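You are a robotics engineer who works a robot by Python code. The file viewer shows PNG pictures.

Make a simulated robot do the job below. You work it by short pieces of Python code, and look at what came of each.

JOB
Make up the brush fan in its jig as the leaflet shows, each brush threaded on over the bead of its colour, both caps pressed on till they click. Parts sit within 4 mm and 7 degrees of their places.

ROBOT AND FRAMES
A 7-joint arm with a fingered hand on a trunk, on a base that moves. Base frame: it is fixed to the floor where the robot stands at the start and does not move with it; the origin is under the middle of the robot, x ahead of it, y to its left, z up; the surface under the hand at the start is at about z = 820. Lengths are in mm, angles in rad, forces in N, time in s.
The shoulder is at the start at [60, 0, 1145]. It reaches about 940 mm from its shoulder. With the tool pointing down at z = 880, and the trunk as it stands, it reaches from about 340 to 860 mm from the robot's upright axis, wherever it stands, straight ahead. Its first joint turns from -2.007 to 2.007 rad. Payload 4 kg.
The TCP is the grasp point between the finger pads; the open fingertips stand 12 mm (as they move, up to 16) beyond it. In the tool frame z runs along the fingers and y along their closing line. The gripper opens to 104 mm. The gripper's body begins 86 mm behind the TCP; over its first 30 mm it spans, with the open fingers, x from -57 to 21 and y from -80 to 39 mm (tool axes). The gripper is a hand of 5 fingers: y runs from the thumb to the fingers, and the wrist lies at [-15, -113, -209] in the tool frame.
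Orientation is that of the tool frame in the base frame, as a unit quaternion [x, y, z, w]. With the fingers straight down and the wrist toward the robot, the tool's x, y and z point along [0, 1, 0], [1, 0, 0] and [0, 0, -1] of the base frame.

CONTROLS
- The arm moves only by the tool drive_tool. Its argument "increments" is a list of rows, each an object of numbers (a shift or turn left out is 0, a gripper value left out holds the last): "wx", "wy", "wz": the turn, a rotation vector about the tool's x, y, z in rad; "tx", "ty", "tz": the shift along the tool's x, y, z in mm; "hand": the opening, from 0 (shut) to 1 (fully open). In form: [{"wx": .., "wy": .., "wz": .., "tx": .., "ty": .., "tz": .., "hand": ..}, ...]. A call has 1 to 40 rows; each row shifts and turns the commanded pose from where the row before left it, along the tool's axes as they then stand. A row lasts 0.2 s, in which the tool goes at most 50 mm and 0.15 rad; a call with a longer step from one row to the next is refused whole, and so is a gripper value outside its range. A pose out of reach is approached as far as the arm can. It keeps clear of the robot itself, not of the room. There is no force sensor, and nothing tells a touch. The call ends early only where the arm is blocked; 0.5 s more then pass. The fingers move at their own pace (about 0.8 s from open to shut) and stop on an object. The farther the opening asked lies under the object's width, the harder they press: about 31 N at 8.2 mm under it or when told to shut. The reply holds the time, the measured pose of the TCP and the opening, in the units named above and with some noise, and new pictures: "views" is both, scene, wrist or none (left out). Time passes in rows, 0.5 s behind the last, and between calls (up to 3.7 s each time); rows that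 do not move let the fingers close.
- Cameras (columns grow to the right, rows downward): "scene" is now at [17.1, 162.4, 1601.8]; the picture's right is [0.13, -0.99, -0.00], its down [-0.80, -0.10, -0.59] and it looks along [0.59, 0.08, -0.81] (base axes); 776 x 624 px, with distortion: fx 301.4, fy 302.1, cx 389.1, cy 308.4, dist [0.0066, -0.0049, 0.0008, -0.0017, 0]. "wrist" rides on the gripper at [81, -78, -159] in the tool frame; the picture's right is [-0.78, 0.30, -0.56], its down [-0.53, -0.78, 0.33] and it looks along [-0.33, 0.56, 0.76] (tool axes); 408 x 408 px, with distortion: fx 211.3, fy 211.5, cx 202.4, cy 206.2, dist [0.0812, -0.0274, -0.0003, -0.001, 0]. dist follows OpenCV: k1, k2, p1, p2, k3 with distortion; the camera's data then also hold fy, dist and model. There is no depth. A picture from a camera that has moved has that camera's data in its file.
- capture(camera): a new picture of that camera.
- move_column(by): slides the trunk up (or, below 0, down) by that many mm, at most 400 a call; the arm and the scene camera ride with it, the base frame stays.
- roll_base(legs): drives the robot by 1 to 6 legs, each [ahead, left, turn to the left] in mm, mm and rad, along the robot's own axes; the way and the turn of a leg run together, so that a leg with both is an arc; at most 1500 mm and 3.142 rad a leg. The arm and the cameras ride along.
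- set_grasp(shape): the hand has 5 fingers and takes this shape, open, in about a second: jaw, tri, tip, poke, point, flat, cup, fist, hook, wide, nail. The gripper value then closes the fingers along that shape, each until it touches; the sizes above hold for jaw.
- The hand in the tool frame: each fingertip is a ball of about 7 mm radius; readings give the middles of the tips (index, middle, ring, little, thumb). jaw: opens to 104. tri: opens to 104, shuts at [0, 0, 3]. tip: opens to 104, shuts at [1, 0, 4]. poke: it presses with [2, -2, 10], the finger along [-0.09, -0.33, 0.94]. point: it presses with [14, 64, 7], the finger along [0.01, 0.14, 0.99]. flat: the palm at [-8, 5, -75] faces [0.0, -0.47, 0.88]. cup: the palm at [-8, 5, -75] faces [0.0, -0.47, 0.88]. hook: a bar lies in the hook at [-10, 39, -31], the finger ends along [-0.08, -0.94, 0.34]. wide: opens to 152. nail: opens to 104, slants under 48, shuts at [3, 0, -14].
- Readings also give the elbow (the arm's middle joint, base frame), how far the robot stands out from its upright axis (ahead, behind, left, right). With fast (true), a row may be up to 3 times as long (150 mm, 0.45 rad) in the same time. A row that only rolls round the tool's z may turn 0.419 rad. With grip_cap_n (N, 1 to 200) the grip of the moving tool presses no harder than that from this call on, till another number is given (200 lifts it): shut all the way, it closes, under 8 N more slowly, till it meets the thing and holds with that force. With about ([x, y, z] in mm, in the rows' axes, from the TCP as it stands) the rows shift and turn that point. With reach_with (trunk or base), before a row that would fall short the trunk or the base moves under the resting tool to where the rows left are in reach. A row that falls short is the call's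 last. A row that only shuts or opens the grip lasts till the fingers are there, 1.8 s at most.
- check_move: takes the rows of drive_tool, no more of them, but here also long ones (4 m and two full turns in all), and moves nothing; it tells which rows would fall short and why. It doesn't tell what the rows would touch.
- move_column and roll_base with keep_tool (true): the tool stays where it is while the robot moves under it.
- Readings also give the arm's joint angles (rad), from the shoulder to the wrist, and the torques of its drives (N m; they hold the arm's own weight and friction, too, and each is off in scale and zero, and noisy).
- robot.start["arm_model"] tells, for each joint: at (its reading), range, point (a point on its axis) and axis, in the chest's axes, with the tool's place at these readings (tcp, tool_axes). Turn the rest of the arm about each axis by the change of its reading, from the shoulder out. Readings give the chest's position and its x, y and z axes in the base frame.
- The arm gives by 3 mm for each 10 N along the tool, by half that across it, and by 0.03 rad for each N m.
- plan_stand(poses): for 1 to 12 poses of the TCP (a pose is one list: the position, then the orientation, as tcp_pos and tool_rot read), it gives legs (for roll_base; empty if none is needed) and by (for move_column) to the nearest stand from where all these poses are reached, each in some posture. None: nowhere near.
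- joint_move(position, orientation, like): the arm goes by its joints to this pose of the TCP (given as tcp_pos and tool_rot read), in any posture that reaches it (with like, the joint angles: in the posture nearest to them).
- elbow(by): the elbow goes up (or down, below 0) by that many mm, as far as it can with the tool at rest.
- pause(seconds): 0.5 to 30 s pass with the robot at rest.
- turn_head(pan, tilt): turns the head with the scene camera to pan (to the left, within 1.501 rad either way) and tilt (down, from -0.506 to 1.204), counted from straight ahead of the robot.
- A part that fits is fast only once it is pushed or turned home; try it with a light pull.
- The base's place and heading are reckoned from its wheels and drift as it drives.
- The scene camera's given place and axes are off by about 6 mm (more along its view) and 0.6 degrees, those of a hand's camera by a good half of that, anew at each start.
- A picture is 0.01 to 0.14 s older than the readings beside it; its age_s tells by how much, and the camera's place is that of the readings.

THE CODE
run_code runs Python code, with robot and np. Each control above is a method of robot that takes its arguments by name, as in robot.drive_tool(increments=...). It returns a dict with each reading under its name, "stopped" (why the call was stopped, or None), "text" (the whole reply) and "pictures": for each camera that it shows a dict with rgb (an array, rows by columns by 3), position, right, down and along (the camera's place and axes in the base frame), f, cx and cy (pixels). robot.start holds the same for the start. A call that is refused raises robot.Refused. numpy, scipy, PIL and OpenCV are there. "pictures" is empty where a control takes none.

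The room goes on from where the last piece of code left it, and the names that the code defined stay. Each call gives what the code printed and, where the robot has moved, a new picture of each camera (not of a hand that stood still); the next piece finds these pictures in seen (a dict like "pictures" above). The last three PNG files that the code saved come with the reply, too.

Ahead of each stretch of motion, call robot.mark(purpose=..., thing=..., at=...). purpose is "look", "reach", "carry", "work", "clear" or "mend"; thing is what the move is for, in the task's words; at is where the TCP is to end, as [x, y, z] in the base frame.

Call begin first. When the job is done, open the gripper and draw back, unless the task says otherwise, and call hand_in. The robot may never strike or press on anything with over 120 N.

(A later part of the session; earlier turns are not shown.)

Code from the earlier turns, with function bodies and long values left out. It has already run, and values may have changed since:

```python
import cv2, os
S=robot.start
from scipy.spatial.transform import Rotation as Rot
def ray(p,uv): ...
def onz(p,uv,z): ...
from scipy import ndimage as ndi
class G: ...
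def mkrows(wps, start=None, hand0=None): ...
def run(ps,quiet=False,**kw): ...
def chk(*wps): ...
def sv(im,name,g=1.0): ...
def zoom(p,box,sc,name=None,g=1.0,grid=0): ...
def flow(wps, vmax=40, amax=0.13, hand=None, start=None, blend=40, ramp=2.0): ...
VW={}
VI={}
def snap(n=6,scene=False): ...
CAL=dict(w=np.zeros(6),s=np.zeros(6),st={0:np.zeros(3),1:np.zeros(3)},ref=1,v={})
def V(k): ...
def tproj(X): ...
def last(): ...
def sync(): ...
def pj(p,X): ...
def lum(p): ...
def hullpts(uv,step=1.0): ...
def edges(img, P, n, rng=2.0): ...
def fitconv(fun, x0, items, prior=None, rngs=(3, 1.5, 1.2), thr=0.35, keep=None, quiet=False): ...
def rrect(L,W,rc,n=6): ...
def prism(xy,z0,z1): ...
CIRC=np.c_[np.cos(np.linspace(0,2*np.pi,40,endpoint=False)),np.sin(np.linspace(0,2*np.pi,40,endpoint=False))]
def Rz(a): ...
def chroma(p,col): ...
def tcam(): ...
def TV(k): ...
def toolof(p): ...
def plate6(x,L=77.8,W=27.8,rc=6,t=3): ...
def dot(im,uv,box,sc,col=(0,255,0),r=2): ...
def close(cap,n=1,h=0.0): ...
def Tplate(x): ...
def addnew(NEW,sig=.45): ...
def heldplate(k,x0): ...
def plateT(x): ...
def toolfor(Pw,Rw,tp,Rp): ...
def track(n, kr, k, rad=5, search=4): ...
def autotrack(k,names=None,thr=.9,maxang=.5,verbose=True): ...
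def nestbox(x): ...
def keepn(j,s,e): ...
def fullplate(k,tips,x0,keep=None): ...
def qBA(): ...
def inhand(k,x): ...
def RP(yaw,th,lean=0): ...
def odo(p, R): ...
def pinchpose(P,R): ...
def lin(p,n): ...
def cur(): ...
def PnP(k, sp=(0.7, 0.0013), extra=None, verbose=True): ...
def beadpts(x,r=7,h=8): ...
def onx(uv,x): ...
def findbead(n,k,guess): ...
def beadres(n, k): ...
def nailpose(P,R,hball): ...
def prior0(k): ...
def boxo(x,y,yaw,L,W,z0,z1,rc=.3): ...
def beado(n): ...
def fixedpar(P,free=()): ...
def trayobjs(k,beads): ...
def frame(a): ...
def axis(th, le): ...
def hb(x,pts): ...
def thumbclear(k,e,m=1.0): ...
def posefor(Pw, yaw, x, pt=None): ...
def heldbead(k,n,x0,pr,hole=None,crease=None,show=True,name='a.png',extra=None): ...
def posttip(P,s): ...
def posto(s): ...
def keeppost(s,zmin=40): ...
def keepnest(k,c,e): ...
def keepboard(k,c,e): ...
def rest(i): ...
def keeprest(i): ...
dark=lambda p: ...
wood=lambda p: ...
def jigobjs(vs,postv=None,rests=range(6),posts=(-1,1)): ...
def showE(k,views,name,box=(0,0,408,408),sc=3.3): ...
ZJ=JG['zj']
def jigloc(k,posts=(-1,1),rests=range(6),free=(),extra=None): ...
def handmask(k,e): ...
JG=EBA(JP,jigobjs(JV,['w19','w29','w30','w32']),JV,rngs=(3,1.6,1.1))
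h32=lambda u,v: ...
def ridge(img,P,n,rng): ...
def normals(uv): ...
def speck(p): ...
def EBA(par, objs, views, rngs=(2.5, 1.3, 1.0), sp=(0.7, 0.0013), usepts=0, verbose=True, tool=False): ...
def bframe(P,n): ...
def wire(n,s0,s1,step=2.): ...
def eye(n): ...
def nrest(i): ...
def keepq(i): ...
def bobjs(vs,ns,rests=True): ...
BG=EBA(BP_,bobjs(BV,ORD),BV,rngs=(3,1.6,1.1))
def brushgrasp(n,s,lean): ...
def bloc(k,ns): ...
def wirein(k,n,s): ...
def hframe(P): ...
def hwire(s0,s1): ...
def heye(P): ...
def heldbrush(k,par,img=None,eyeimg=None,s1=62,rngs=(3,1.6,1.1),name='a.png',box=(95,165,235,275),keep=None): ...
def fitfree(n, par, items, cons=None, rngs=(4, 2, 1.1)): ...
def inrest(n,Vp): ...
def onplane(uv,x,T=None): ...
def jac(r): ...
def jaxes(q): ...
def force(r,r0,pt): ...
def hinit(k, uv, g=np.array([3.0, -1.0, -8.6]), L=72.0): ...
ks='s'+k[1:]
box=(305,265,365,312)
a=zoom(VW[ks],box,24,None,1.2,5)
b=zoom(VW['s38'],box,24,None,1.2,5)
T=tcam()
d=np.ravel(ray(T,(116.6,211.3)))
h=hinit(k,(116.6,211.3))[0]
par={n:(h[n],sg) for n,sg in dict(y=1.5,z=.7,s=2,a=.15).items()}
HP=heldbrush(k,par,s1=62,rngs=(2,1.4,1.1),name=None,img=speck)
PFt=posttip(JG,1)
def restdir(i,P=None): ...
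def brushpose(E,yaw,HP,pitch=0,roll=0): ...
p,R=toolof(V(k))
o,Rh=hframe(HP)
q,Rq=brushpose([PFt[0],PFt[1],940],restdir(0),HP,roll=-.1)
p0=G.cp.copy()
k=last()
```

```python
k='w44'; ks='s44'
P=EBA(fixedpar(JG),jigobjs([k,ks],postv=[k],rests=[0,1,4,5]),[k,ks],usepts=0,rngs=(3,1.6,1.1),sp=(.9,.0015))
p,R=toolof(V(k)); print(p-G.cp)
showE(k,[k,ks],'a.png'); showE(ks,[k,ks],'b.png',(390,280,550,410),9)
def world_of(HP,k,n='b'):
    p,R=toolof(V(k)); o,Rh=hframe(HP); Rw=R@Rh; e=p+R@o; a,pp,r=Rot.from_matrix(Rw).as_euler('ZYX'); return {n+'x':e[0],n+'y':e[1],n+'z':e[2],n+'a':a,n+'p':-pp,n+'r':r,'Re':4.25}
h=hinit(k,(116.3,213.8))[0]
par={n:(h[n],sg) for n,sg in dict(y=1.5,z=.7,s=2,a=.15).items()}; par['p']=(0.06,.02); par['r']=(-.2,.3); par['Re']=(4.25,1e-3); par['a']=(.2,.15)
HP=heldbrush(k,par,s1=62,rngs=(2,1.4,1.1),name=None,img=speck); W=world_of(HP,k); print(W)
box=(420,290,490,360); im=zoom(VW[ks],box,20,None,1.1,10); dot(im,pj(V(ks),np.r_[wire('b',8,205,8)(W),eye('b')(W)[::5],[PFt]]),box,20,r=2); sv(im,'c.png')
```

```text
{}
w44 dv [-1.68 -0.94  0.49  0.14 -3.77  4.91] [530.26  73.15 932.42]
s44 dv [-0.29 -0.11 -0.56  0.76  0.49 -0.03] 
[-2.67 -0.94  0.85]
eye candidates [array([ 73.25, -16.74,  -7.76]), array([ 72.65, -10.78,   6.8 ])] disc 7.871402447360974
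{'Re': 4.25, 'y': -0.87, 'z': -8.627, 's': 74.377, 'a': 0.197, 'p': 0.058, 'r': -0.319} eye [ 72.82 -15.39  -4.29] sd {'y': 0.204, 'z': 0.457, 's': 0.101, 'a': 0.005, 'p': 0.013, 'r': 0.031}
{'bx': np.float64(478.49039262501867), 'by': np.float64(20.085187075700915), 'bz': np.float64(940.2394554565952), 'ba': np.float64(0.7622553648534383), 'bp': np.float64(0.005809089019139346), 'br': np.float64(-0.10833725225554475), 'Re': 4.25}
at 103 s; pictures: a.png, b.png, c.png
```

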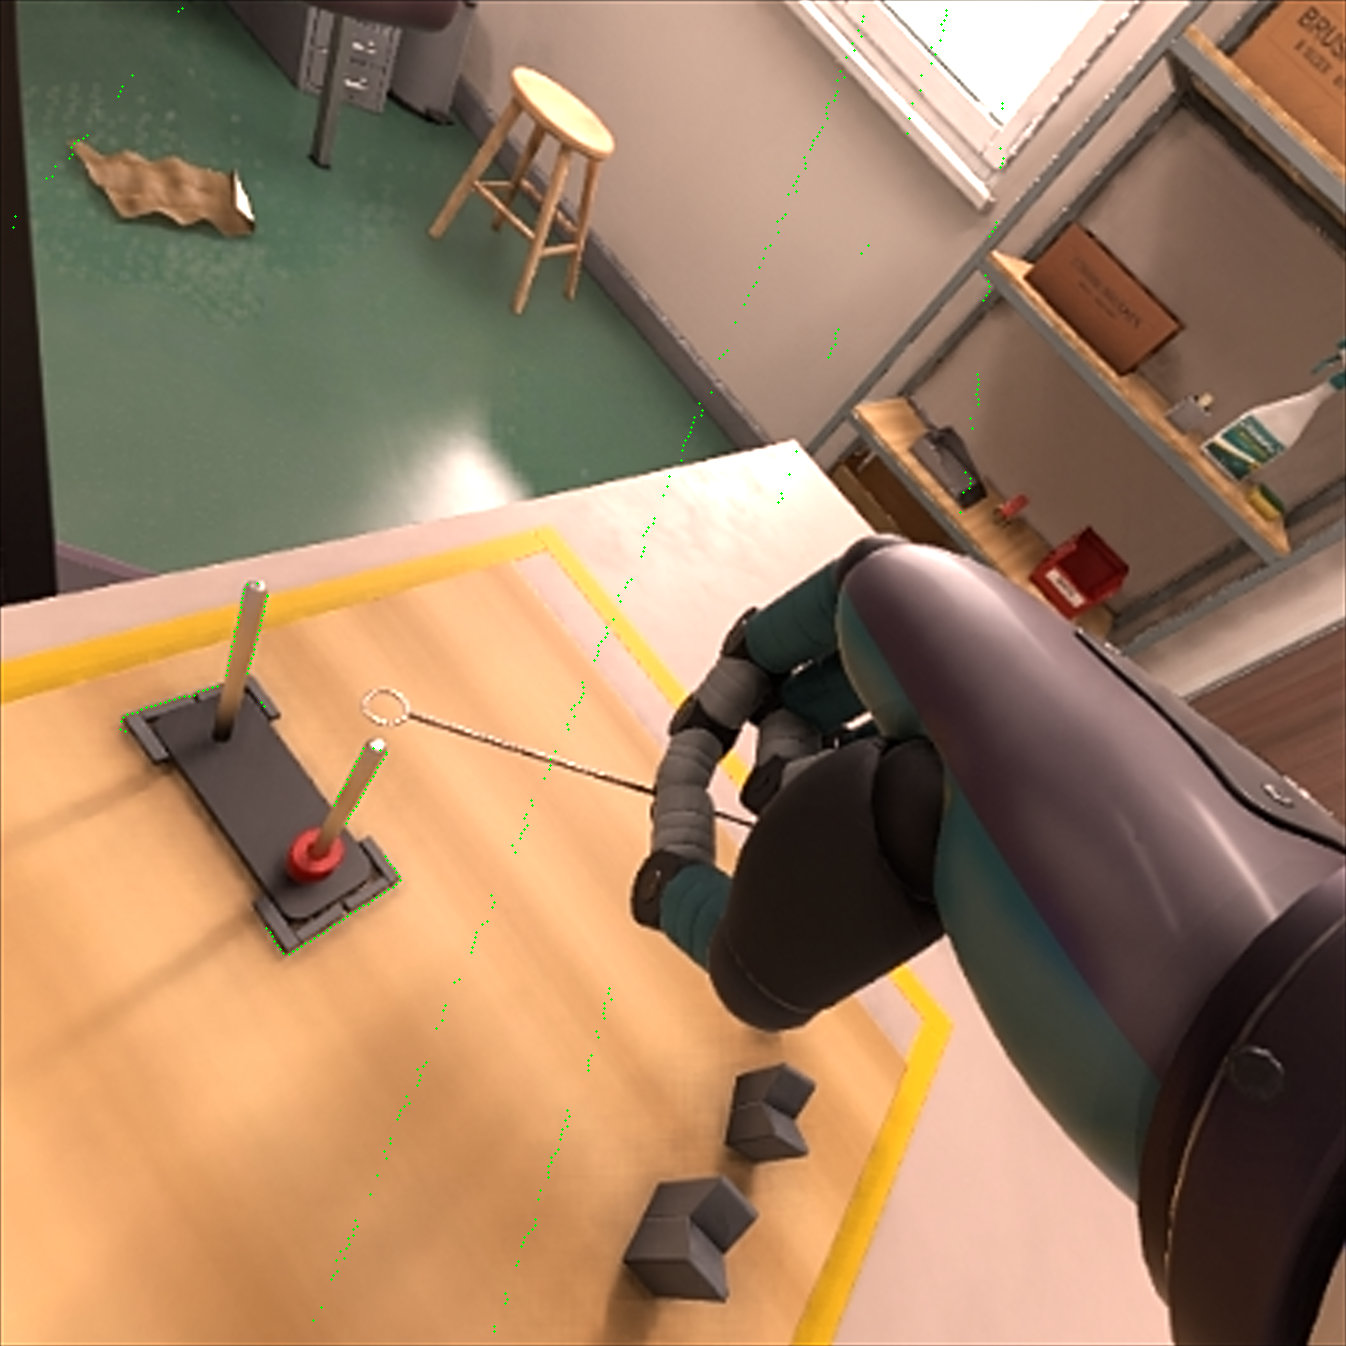

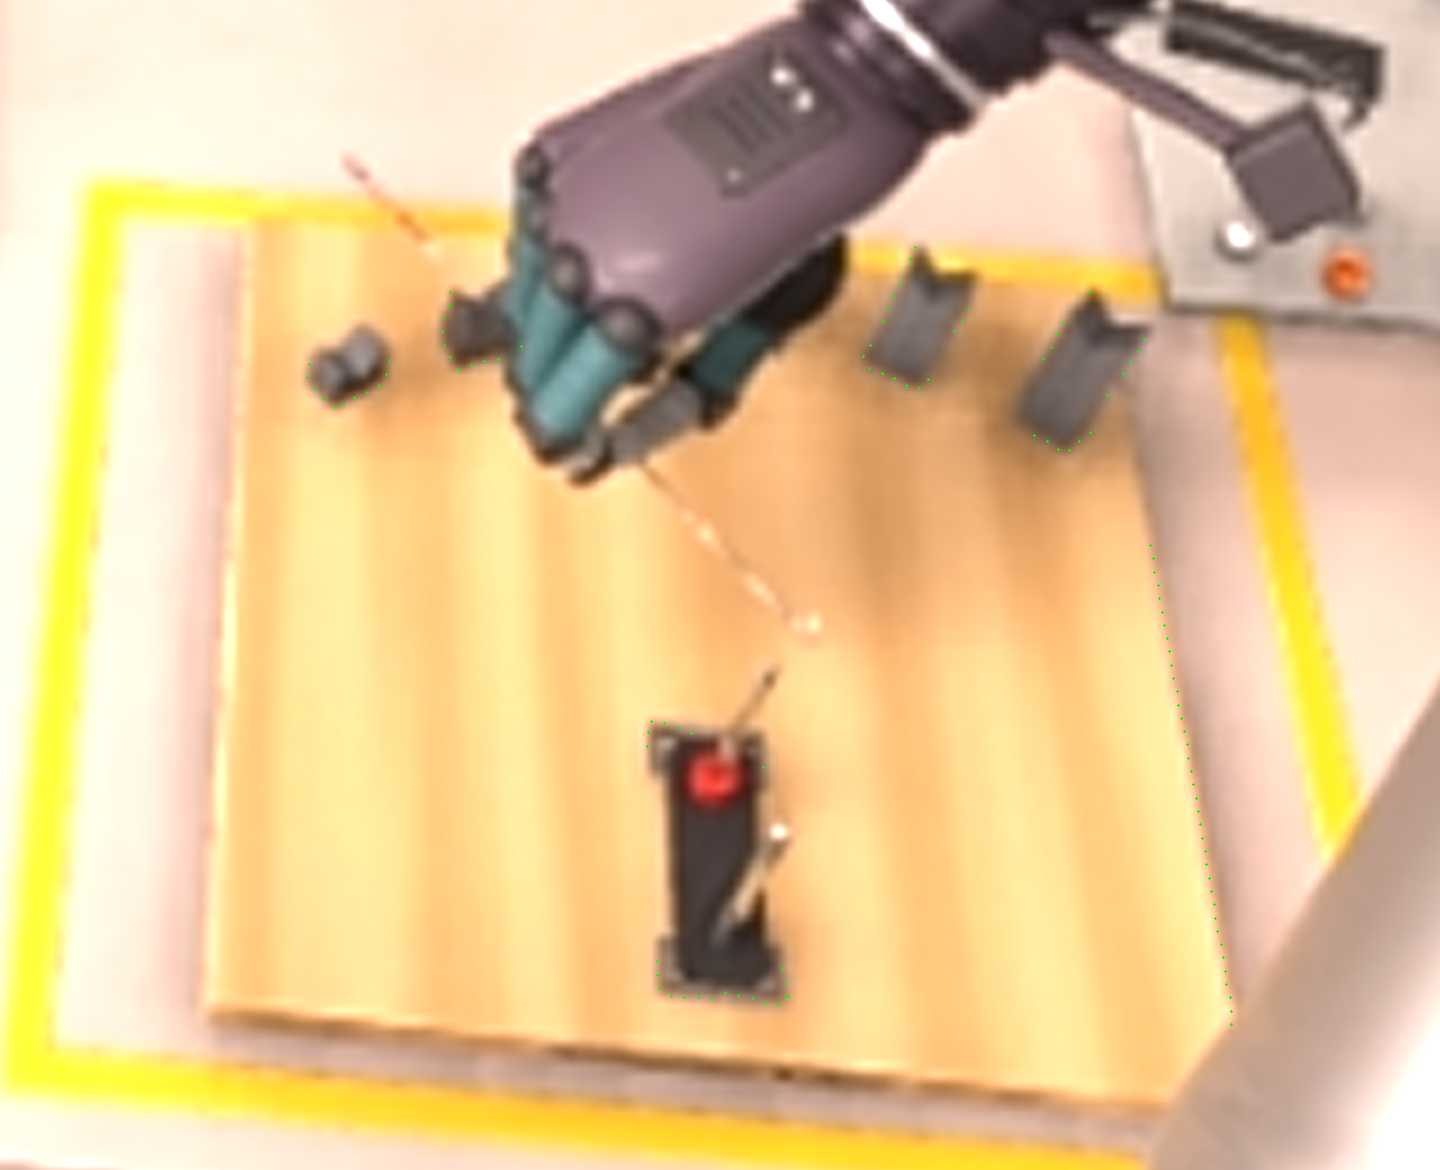

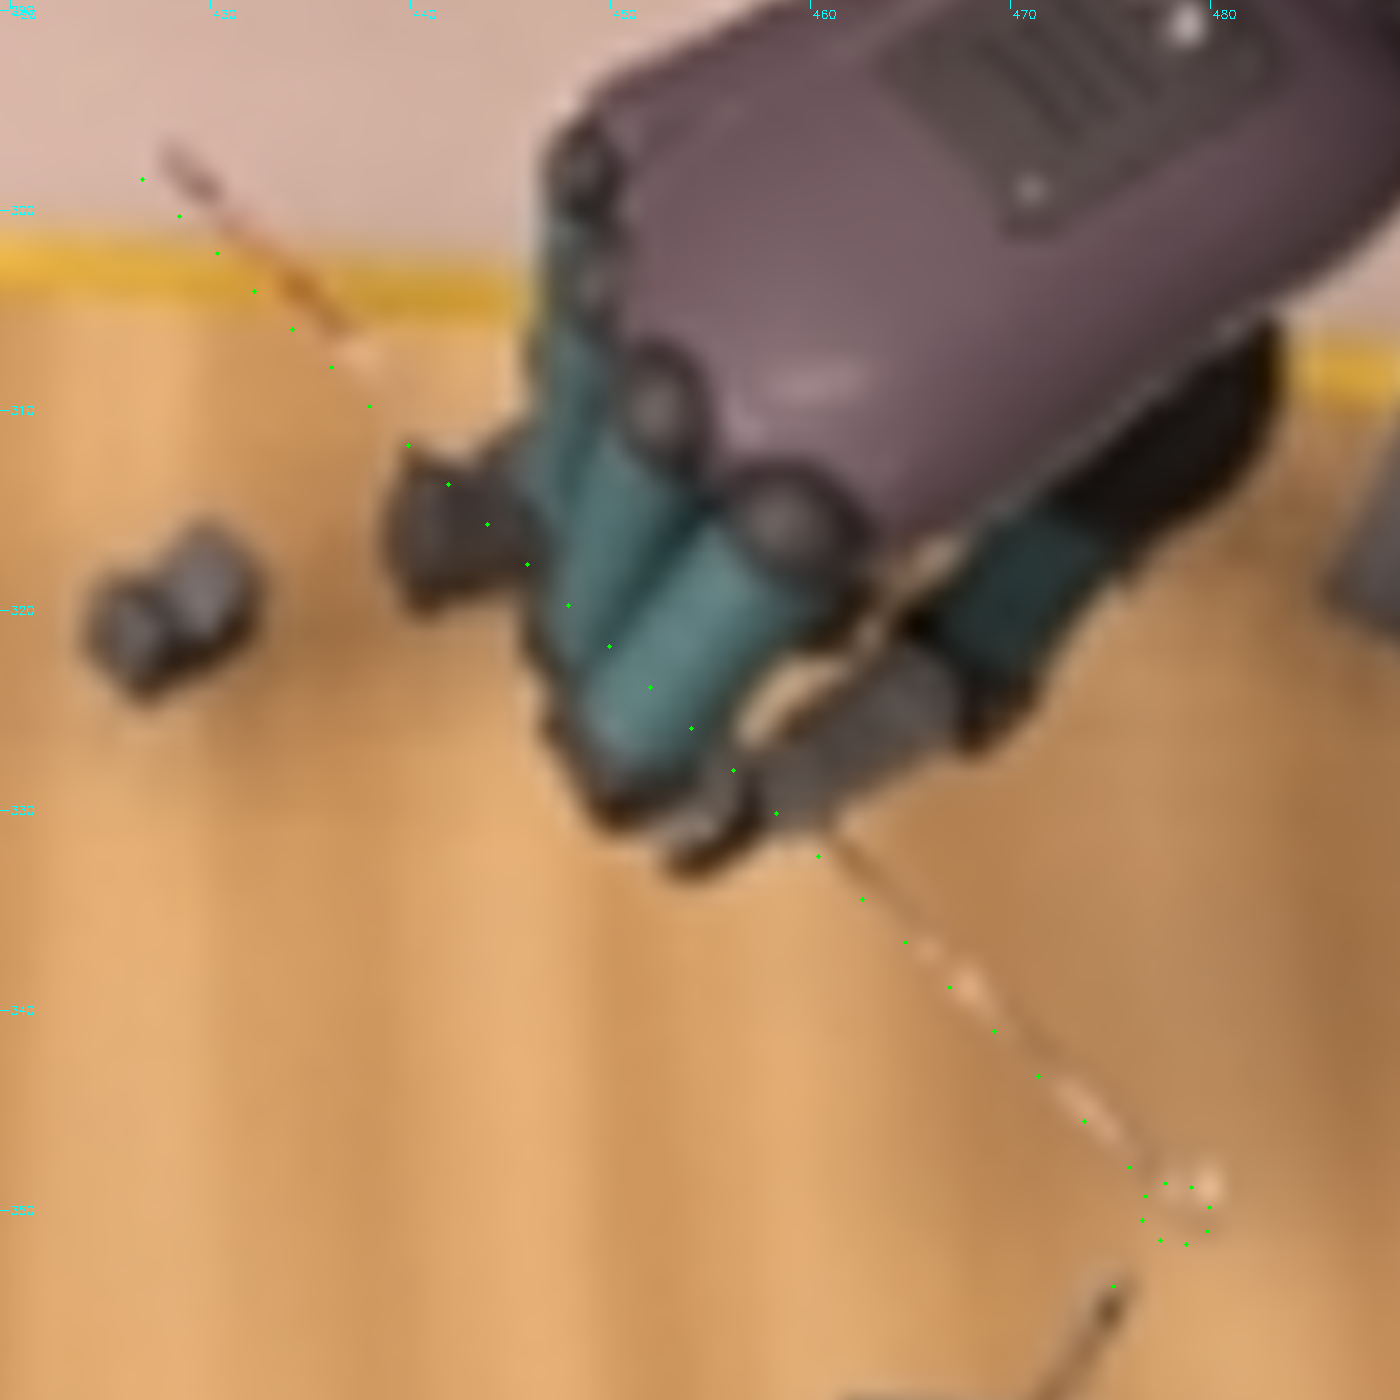

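```python
def visrests(k):
    c=V(k); out=[]
    for i in range(6):
        X=rest(i)(JG); d=X-c['position']
        if ((d@c['along'])/np.linalg.norm(d,axis=1)).min()<.6: continue
        uv=pj(c,X)
        if uv.min()<2 or uv.max()>406: continue
        if handmask(k,uv).mean()>.6: out.append(i)
    return out
def jl(k,ks=None,srests=(0,4,5),posts=(-1,1),free=(),rests=None,extra=()):
    CAL['v'].pop(k,None); rs=visrests(k) if rests is None else rests; vs=[k]+([ks] if ks else [])
    objs=jigobjs([k],rests=rs,posts=posts)+(jigobjs([ks],rests=srests,posts=()) if ks else [])+list(extra)
    par=fixedpar(JG)
    for n in free: par[n]=(JG[n],{'pa':.012}.get(n,.7))
    P=EBA(par,objs,vs,usepts=0,rngs=(3,1.6,1.1),sp=(.9,.0015),verbose=False)
    p,R=toolof(V(k)); print('rests',rs,'tcp',p,'-cmd',p-G.cp,'dv',CAL['v'][k]*[1,1,1,1e3,1e3,1e3],{n:round(P[n]-JG[n],3) for n in free}); return P
P=jl('w44','s44',free=('px','py','pa')); showE('w44',['w44','s44'],'a.png')
W=world_of(HP,'w44'); print(W, posttip(P,1))
box=(420,290,490,360); im=zoom(VW[ks],box,20,None,1.1,10); dot(im,pj(V(ks),np.r_[wire('b',8,205,8)(W),eye('b')(W)[::5],[posttip(P,1)]]),box,20,r=2); sv(im,'c.png')
```

```text
rests [2] tcp [532.09  72.6  932.75] -cmd [-0.84 -1.5   1.19] dv [-0.67 -0.98  1.3  -3.72  1.89 -8.11] {'px': np.float64(1.234), 'py': np.float64(0.141), 'pa': np.float64(-0.027)}
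{'bx': np.float64(479.6770539876343), 'by': np.float64(20.23858619597651), 'bz': np.float64(941.0737461188609), 'ba': np.float64(0.749221981332871), 'bp': np.float64(-0.0009424257510237677), 'br': np.float64(-0.10724624495032553), 'Re': 4.25} [480.64  22.09 918.2 ]
at 103 s; pictures: a.png, c.png
```

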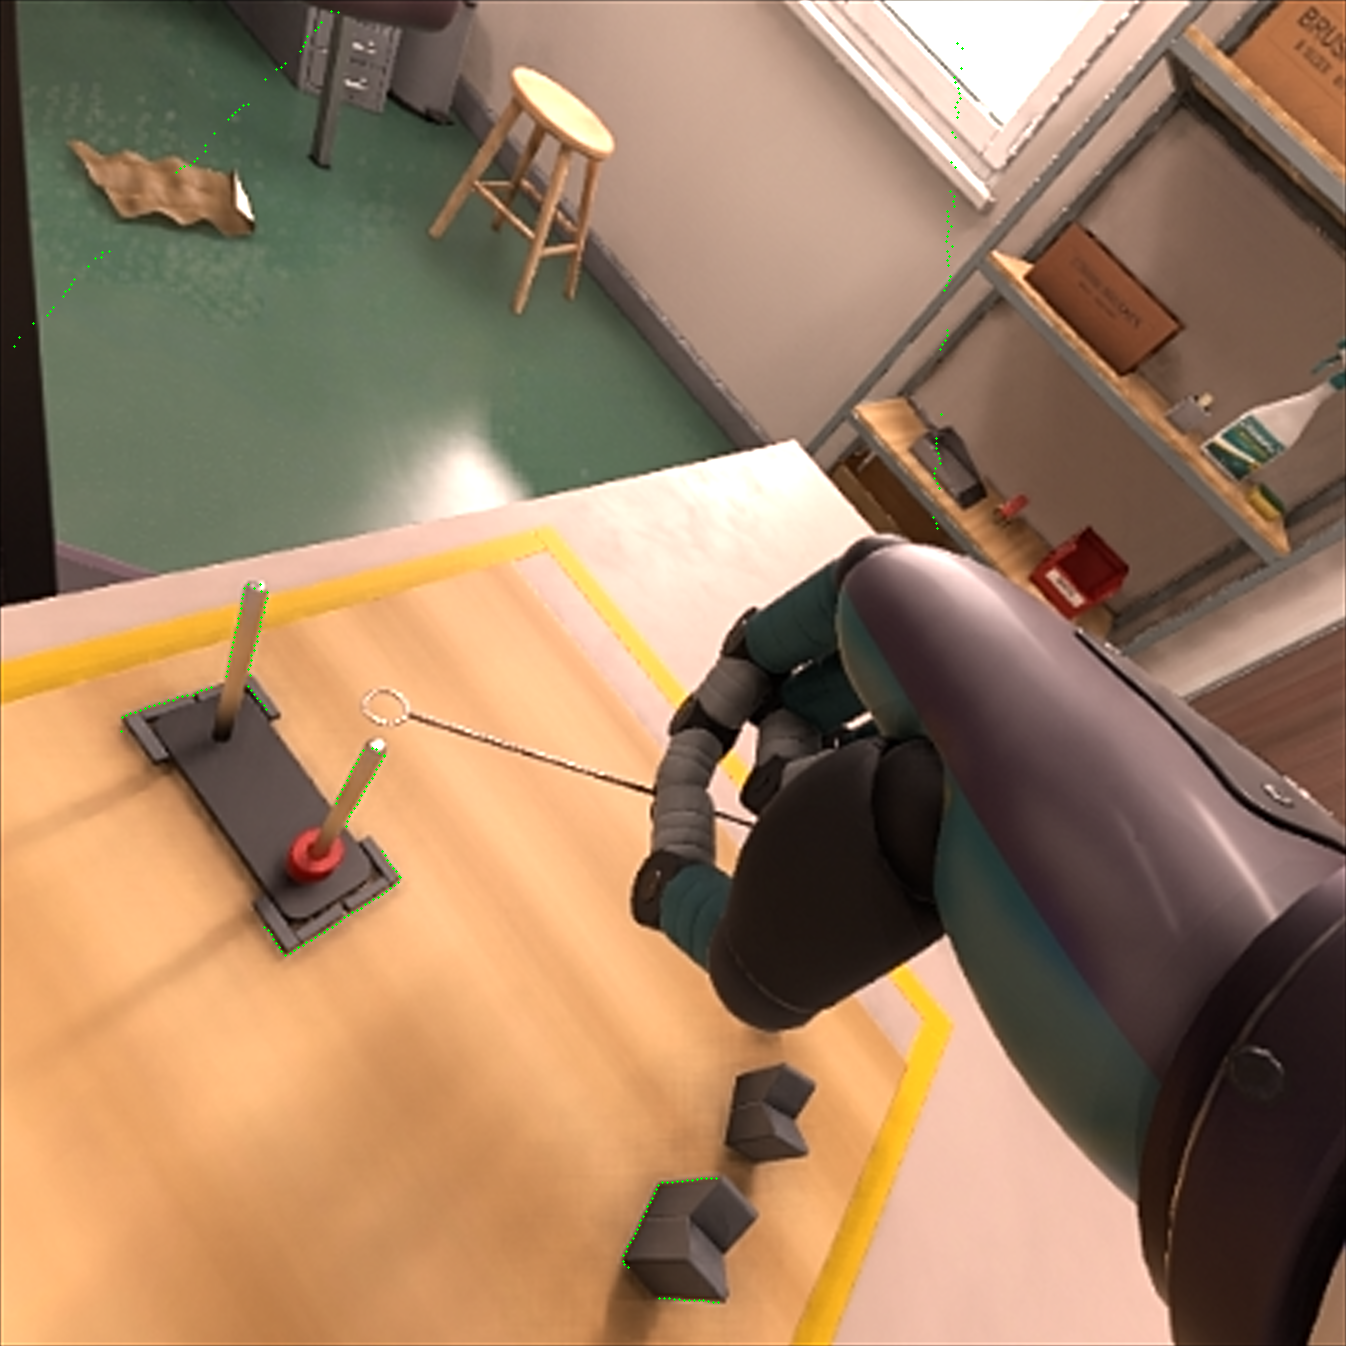

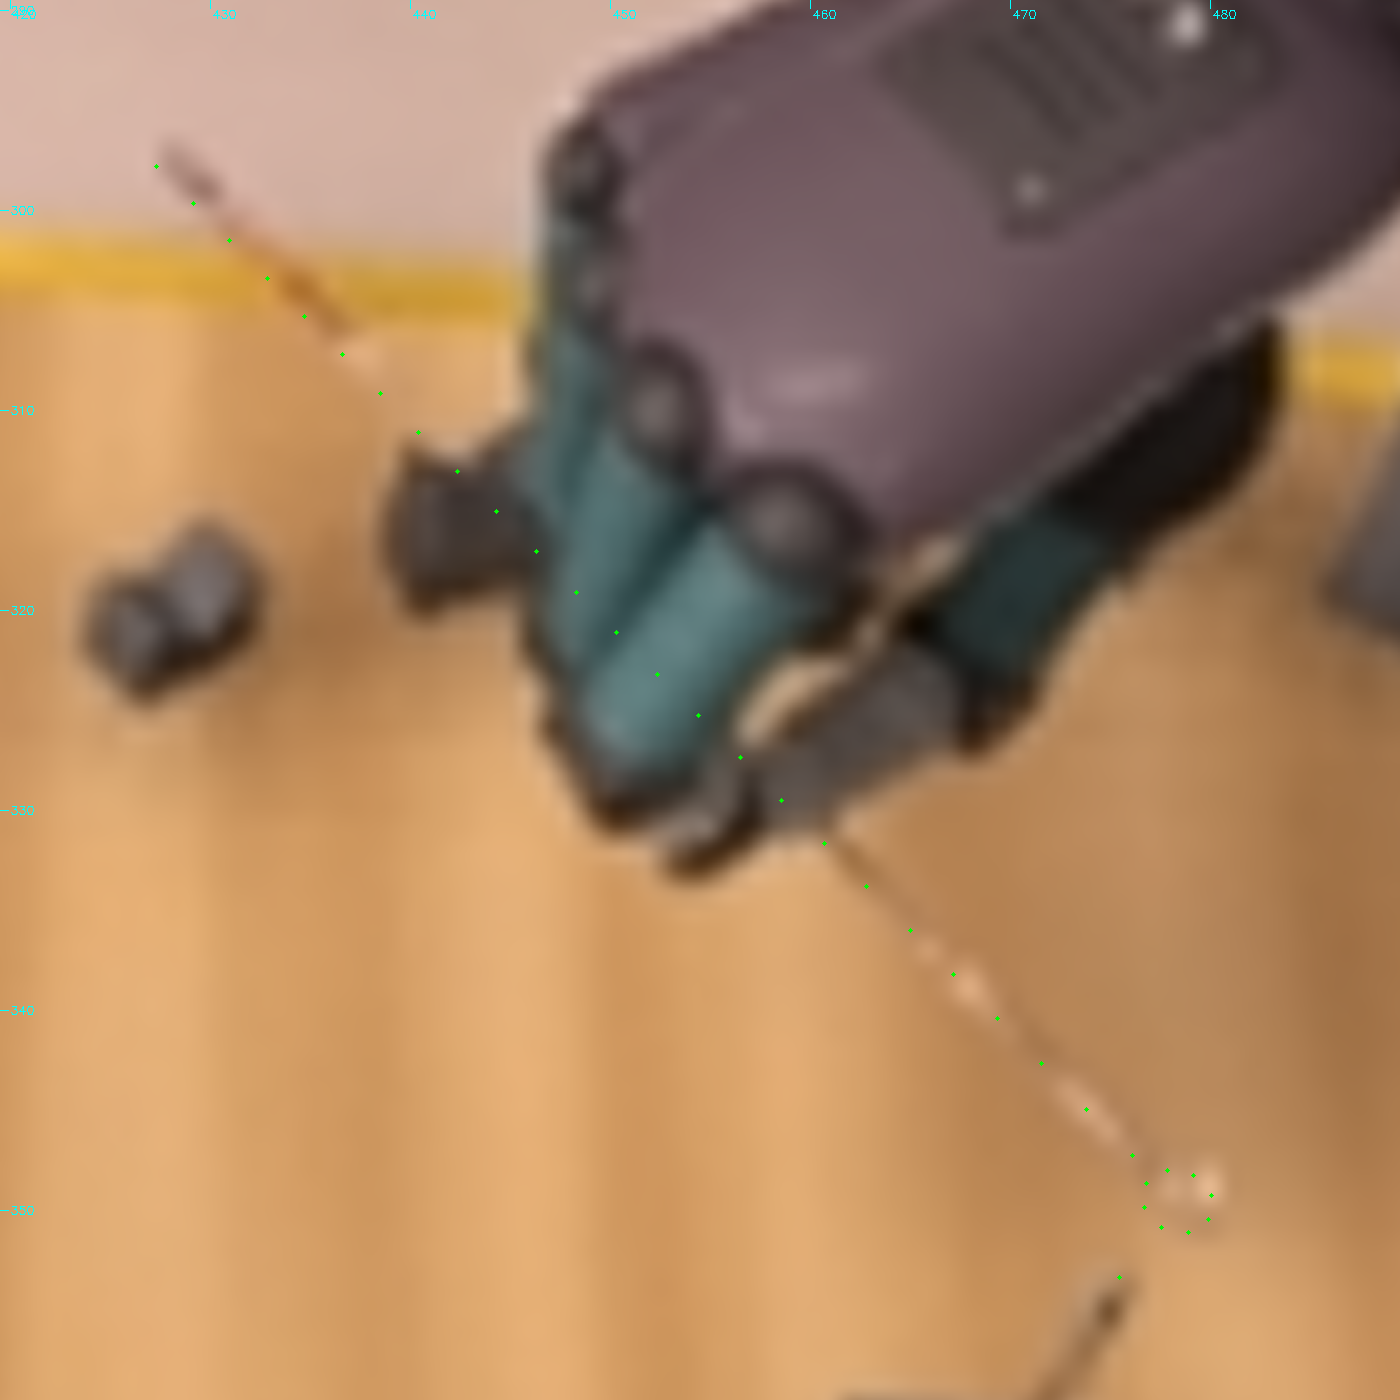

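```python
HPOLY=np.array([(232,178),(257,160),(278,159),(412,250),(412,412),(346,412),(343,365),(300,314),(286,288),(262,300),(240,316),(222,312),(212,294),(216,250),(214,200)],np.float32)
def handmask(k,e):
    e=np.array(e,float).reshape(-1,2); ft=VI[k]['r']['fingertips'] if VI[k]['r'] is not None else S['fingertips']
    a=tproj(ft[0])[0]; b=tproj(ft[4])[0]
    def seg(p,q,r):
        p=np.array(p,float);q=np.array(q,float); t=np.clip((e-p)@(q-p)/((q-p)@(q-p)+1e-9),0,1); return np.linalg.norm(e-p-t[:,None]*(q-p),axis=1)>r
    ok=seg(a,(228,192),12)&seg(b,(197,280),13)&seg((197,280),(240,290),17)&np.array([cv2.pointPolygonTest(HPOLY,(float(u),float(v)),True)<-3 for u,v in e])
    for m in VI[k].get('mask',[]): ok&=seg(*m)
    return ok
def clipped(k,P0,x,y,a,L,W,z):
    # the part of a flat rectangle that lies well inside the view
    c=V(k); g=np.array([[u,v] for u in np.linspace(-.5,.5,30) for v in np.linspace(-.5,.5,30)])
    f=lambda P,g:np.c_[(g*[P[L],P[W]])@Rz(P[a])[:2,:2].T+[P[x],P[y]],np.full(len(g),z(P))]
    d=f(P0,g)-c['position']; g=g[(d@c['along'])/np.linalg.norm(d,axis=1)>.6]
    if len(g)<4: return None
    g=g[cv2.convexHull(g.astype(np.float32),returnPoints=False).ravel()]
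    return lambda P:f(P,g)
def keepboard2(k,c,e):
    X=(onz(c,e,ZJ).reshape(-1,3)-[JG['jx'],JG['jy'],ZJ])@Rz(JG['ja']); cc=(c['position']-[JG['jx'],JG['jy'],ZJ])@Rz(JG['ja']); L,W=JG['jL']/2,JG['jW']/2
    return ((abs(X[:,0]+L)<3)&(cc[0]>-L)&(abs(X[:,1])<W-4))|((abs(X[:,1]-W)<3)&(cc[1]<W)&(X[:,0]<50)&(X[:,0]>4-L))|((abs(X[:,1]+W)<3)&(cc[1]>-W)&(X[:,0]<40)&(X[:,0]>4-L))
_jo=jigobjs
def jigobjs(vs,postv=None,rests=range(6),posts=(-1,1)):
    o=_jo(vs,postv,rests,posts); o.pop(1)
    for k in vs:
        f=clipped(k,JG,'jx','jy','ja','jL','jW',lambda P:P['zj'])
        if f: o.append((f,wood,[k],keepboard2))
    return o
P=jl('w44','s44',free=('px','py','pa')); showE('w44',['w44','s44'],'a.png')
W=world_of(HP,'w44'); print(W, posttip(P,1))
bright=lambda p:lum(p); sdark=lambda p:-lum(p)
def either(p):
    L=lum(p).astype(np.float32); return ndi.gaussian_filter(np.abs(L-ndi.median_filter(L,5)),.4)
par={q:(v,s_) for (q,v),s_ in zip(W.items(),[2,2,2,.03,.03,.2,1e-3])}
W2=fitfree('b',par,[('w44',wire('b',8,62),dark,.25),('w44',eye('b'),speck,.35),('s44',wire('b',10,62),either,.25),('s44',wire('b',160,198),dark,.2)],rngs=(1.6,1.2,1))
box=(420,290,490,360); im=zoom(VW[ks],box,20,None,1.1,10); dot(im,pj(V(ks),np.r_[wire('b',8,205,8)(W2),eye('b')(W2)[::5],[posttip(P,1)]]),box,20,r=2); sv(im,'c.png')
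p,R=toolof(V('w44')); o,Rb_=bframe(W2,'b'); print('eye in tool',R.T@(o-p),'wire at grip',R.T@(o+Rb_[:,0]*71-p))
```

```text
rests [1, 2] tcp [531.64  72.4  932.67] -cmd [-1.29 -1.7   1.11] dv [ -0.49  -0.08   2.15 -11.17  -0.23  -0.69] {'px': np.float64(1.118), 'py': np.float64(-0.747), 'pa': np.float64(-0.019)}
{'bx': np.float64(479.60627236371033), 'by': np.float64(19.710420342928266), 'bz': np.float64(941.2744505485315), 'ba': np.float64(0.7566396169586505), 'bp': np.float64(-0.004530089038738305), 'br': np.float64(-0.11410798349856793), 'Re': 4.25} [480.52  21.42 918.2 ]
{'bx': np.float64(479.594), 'by': np.float64(19.727), 'bz': np.float64(941.266), 'ba': np.float64(0.745), 'bp': np.float64(0.011), 'br': np.float64(-0.114)} [0.14 0.16 0.27 0.   0.   0.04]
eye in tool [ 72.82 -15.37  -4.28] wire at grip [ 3.28 -2.1  -9.66]
at 103 s; pictures: a.png, c.png
```

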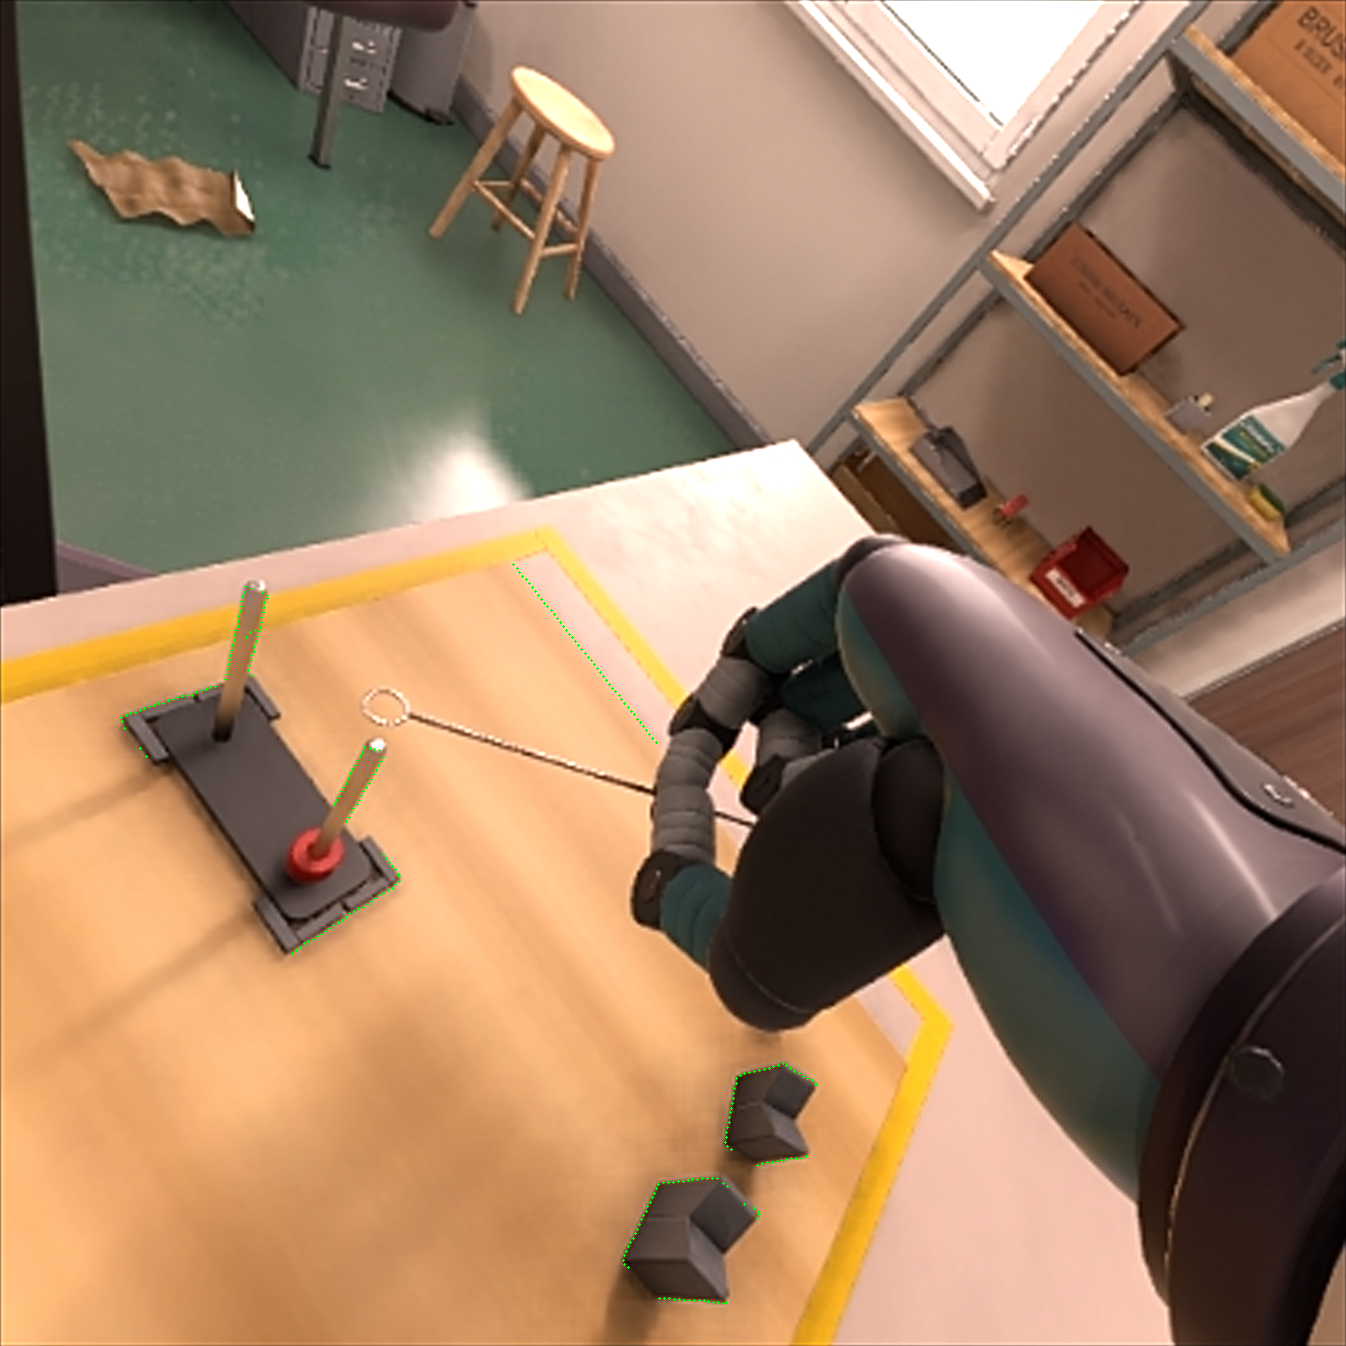

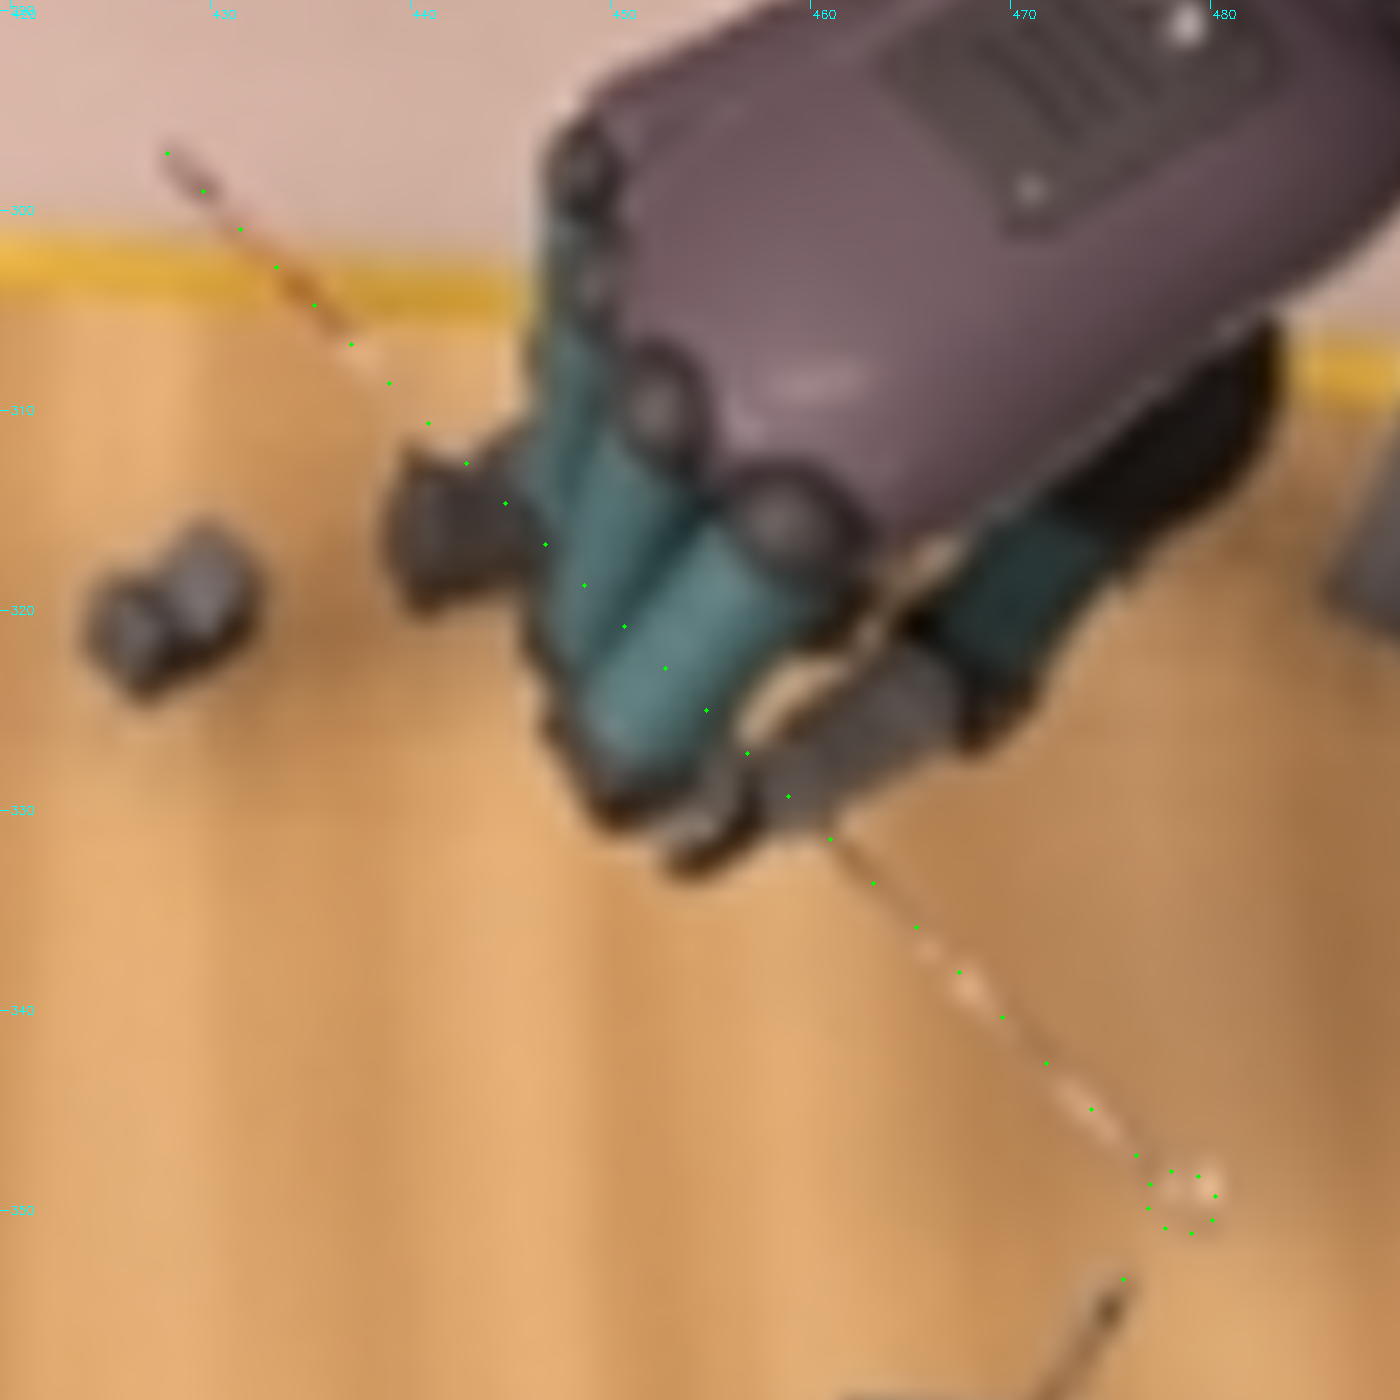

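```python
def inhandB(W,k,n='b'):
    p,R=toolof(V(k)); o,Rb_=bframe(W,n); return R.T@(o-p),R.T@Rb_
def bpose(E,yaw,HB,pitch=0,roll=0):
    o,Rh=HB; Rw=Rz(yaw)@Rot.from_rotvec([0,-pitch,0]).as_matrix()@Rot.from_rotvec([roll,0,0]).as_matrix(); R=Rw@Rh.T; return np.array(E,float)-R@o,R
HB=inhandB(W2,'w44'); PFn=posttip(P,1); cur(); ya_=restdir(0,PFn)
a=bpose(PFn+[0,0,7],ya_,HB,roll=-.1); b=bpose(PFn+[0,0,-7],ya_,HB,roll=-.1)
run(flow([a],vmax=7,ramp=1.5)+mkrows([(b[0],b[1],None,2.8)],start=a))
snap(n=6,scene=True); k=last()
box=(60,165,160,295); im=zoom(VW[k],box,10,None,1.5,10); dot(im,tproj(HB[0]+np.c_[CIRC*4.25,np.zeros(40)][::3]@HB[1].T),box,10,r=1); sv(im,'a.png')
```

```text
t 104.8 stop None tcp [534.3, 76.4, 900.3] gap 0.0 q [0.426, 0.995, 0.401, 1.494, 0.262, 1.332, -2.325] tq [0.39, -26.86, 2.25, -3.29, 0.58, 0.72, -0.06]
   meas-cmd [ 1.57  2.6  -1.54] rot [ 7.28 -0.87 -0.62] mrad; chest [83.3, 43.2, 1145.4]
view w45
at 105 s; pictures: scene, wrist, a.png
```

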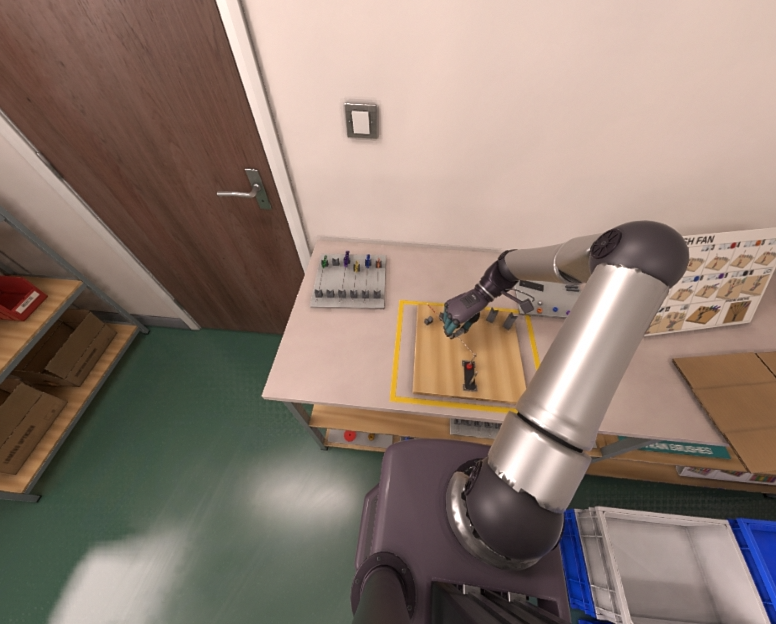

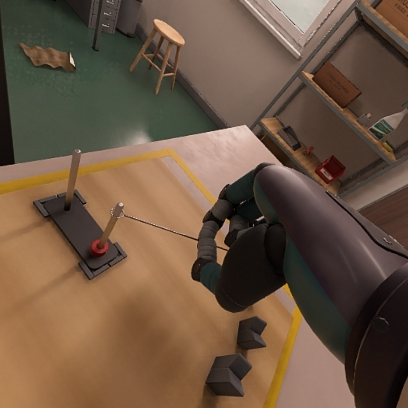

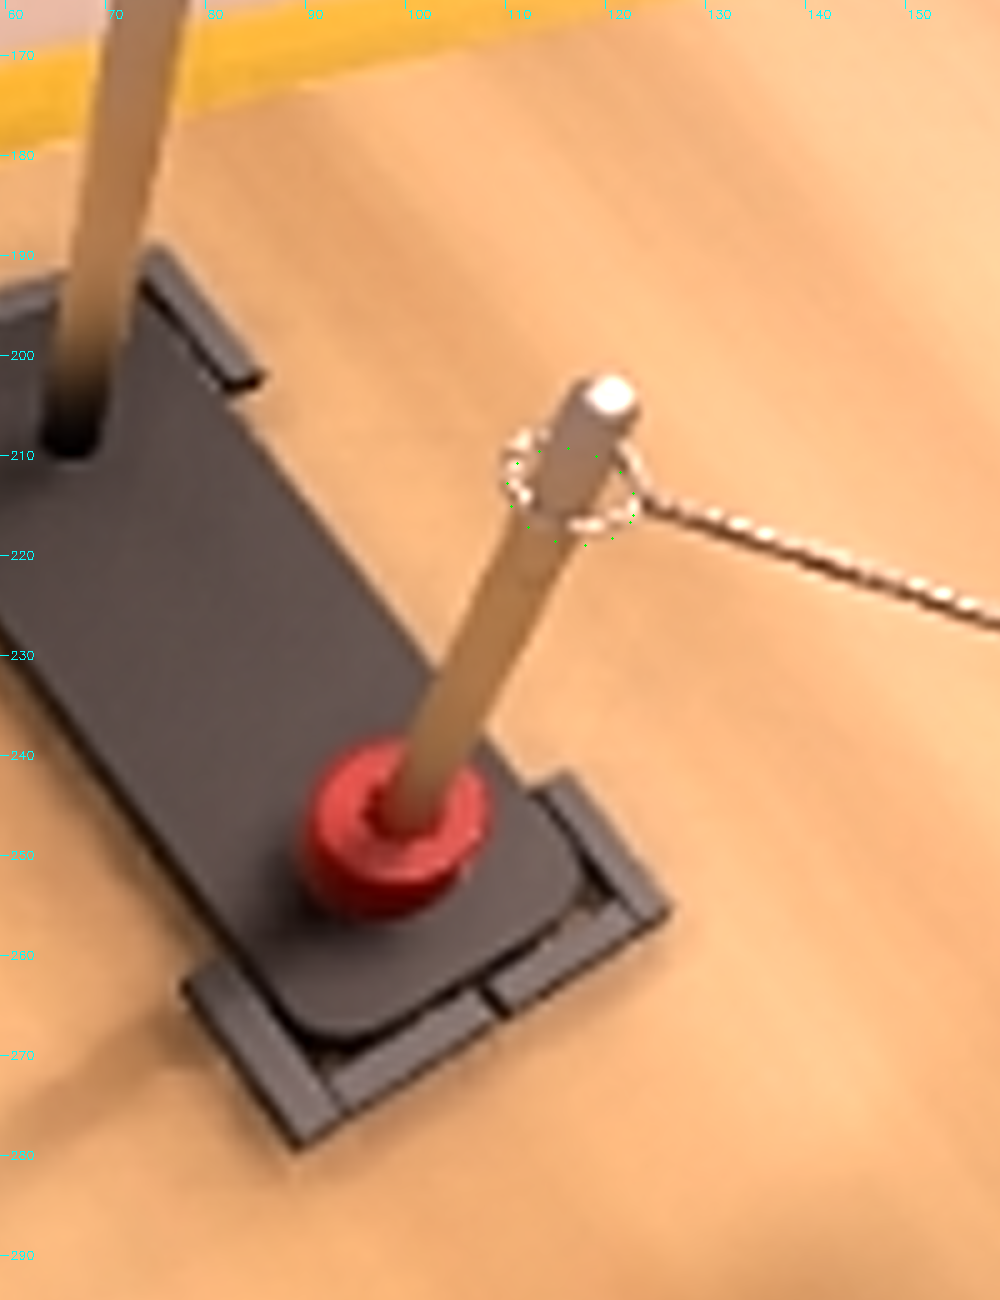

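```python
k='w45'; VI[k]['mask']=[((116,212),(116,212),9)]
P=jl(k,'s45',free=('px','py','pa')); PFn=posttip(P,1); print(PFn)
p,R=toolof(V(k)); print('eye by old in-hand pose',p+R@HB[0])
def Wof(HB,k,n='b'):
    p,R=toolof(V(k)); Rw=R@HB[1]; e=p+R@HB[0]; a,pp,r=Rot.from_matrix(Rw).as_euler('ZYX'); return {n+'x':e[0],n+'y':e[1],n+'z':e[2],n+'a':a,n+'p':-pp,n+'r':r,'Re':4.25}
W=Wof(HB,k); VI[k]['mask']=[]
par={q:(v,s_) for (q,v),s_ in zip(W.items(),[2,2,2,.03,.03,.05,1e-3])}
W2=fitfree('b',par,[(k,wire('b',8,62),dark,.25),(k,eye('b'),speck,.35),('s45',wire('b',10,62),either,.25),('s45',wire('b',170,198),dark,.2)],rngs=(2.2,1.2,1))
print(inhandB(W2,k)[0],restdir(0,PFn))
```

```text
rests [1, 2] tcp [533.97  74.93 900.71] -cmd [ 1.24  1.13 -1.13] dv [ 0.55  0.02  0.28 -7.52  0.78 -6.46] {'px': np.float64(0.048), 'py': np.float64(1.723), 'pa': np.float64(-0.004)}
[479.44  24.26 918.2 ]
eye by old in-hand pose [481.31  23.02 910.18]
{'bx': np.float64(480.73), 'by': np.float64(23.504), 'bz': np.float64(911.108), 'ba': np.float64(0.72), 'bp': np.float64(-0.015), 'br': np.float64(-0.183)} [0.15 0.17 0.29 0.   0.   0.05]
[ 73.16 -14.49  -5.01] 0.7230293059852076
at 105 s; pictures: none, as the robot has not moved
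```

```python
HB=inhandB(W2,k); cur(); PF0=np.array([479.9,22.5,918.2]); ya_=restdir(0,PF0)
a=bpose([PF0[0],PF0[1],852.8],ya_,HB,roll=-.12,pitch=0.002)
run(flow([a],vmax=9,ramp=3))
snap(n=6,scene=True); k=last(); print(force(G.last,VI['w45']['r'],(3,0,-8)))
box=(60,165,260,365); im=zoom(VW[k],box,7,None,1.5,10); dot(im,tproj(HB[0]+np.c_[CIRC*4.25,np.zeros(40)][::3]@HB[1].T),box,7,r=1); sv(im,'a.png')
zoom(VW['s'+k[1:]],(400,300,500,400),12,'b.png',1.2,10)
```

```text
t 107.2 stop None tcp [531.8, 78.4, 845.8] gap 0.0 q [0.428, 1.161, 0.396, 1.412, 0.239, 1.323, -2.382] tq [-0.06, -28.18, 2.62, -2.28, 0.6, 0.8, -0.04]
   meas-cmd [-0.43  3.27  1.92] rot [ 8.13  2.5  13.26] mrad; chest [83.4, 43.1, 1145.4]
view w46
(array([ 0.61, -0.58, -0.26]), 7.719453098978805)
at 107 s; pictures: scene, wrist, a.png, b.png
```

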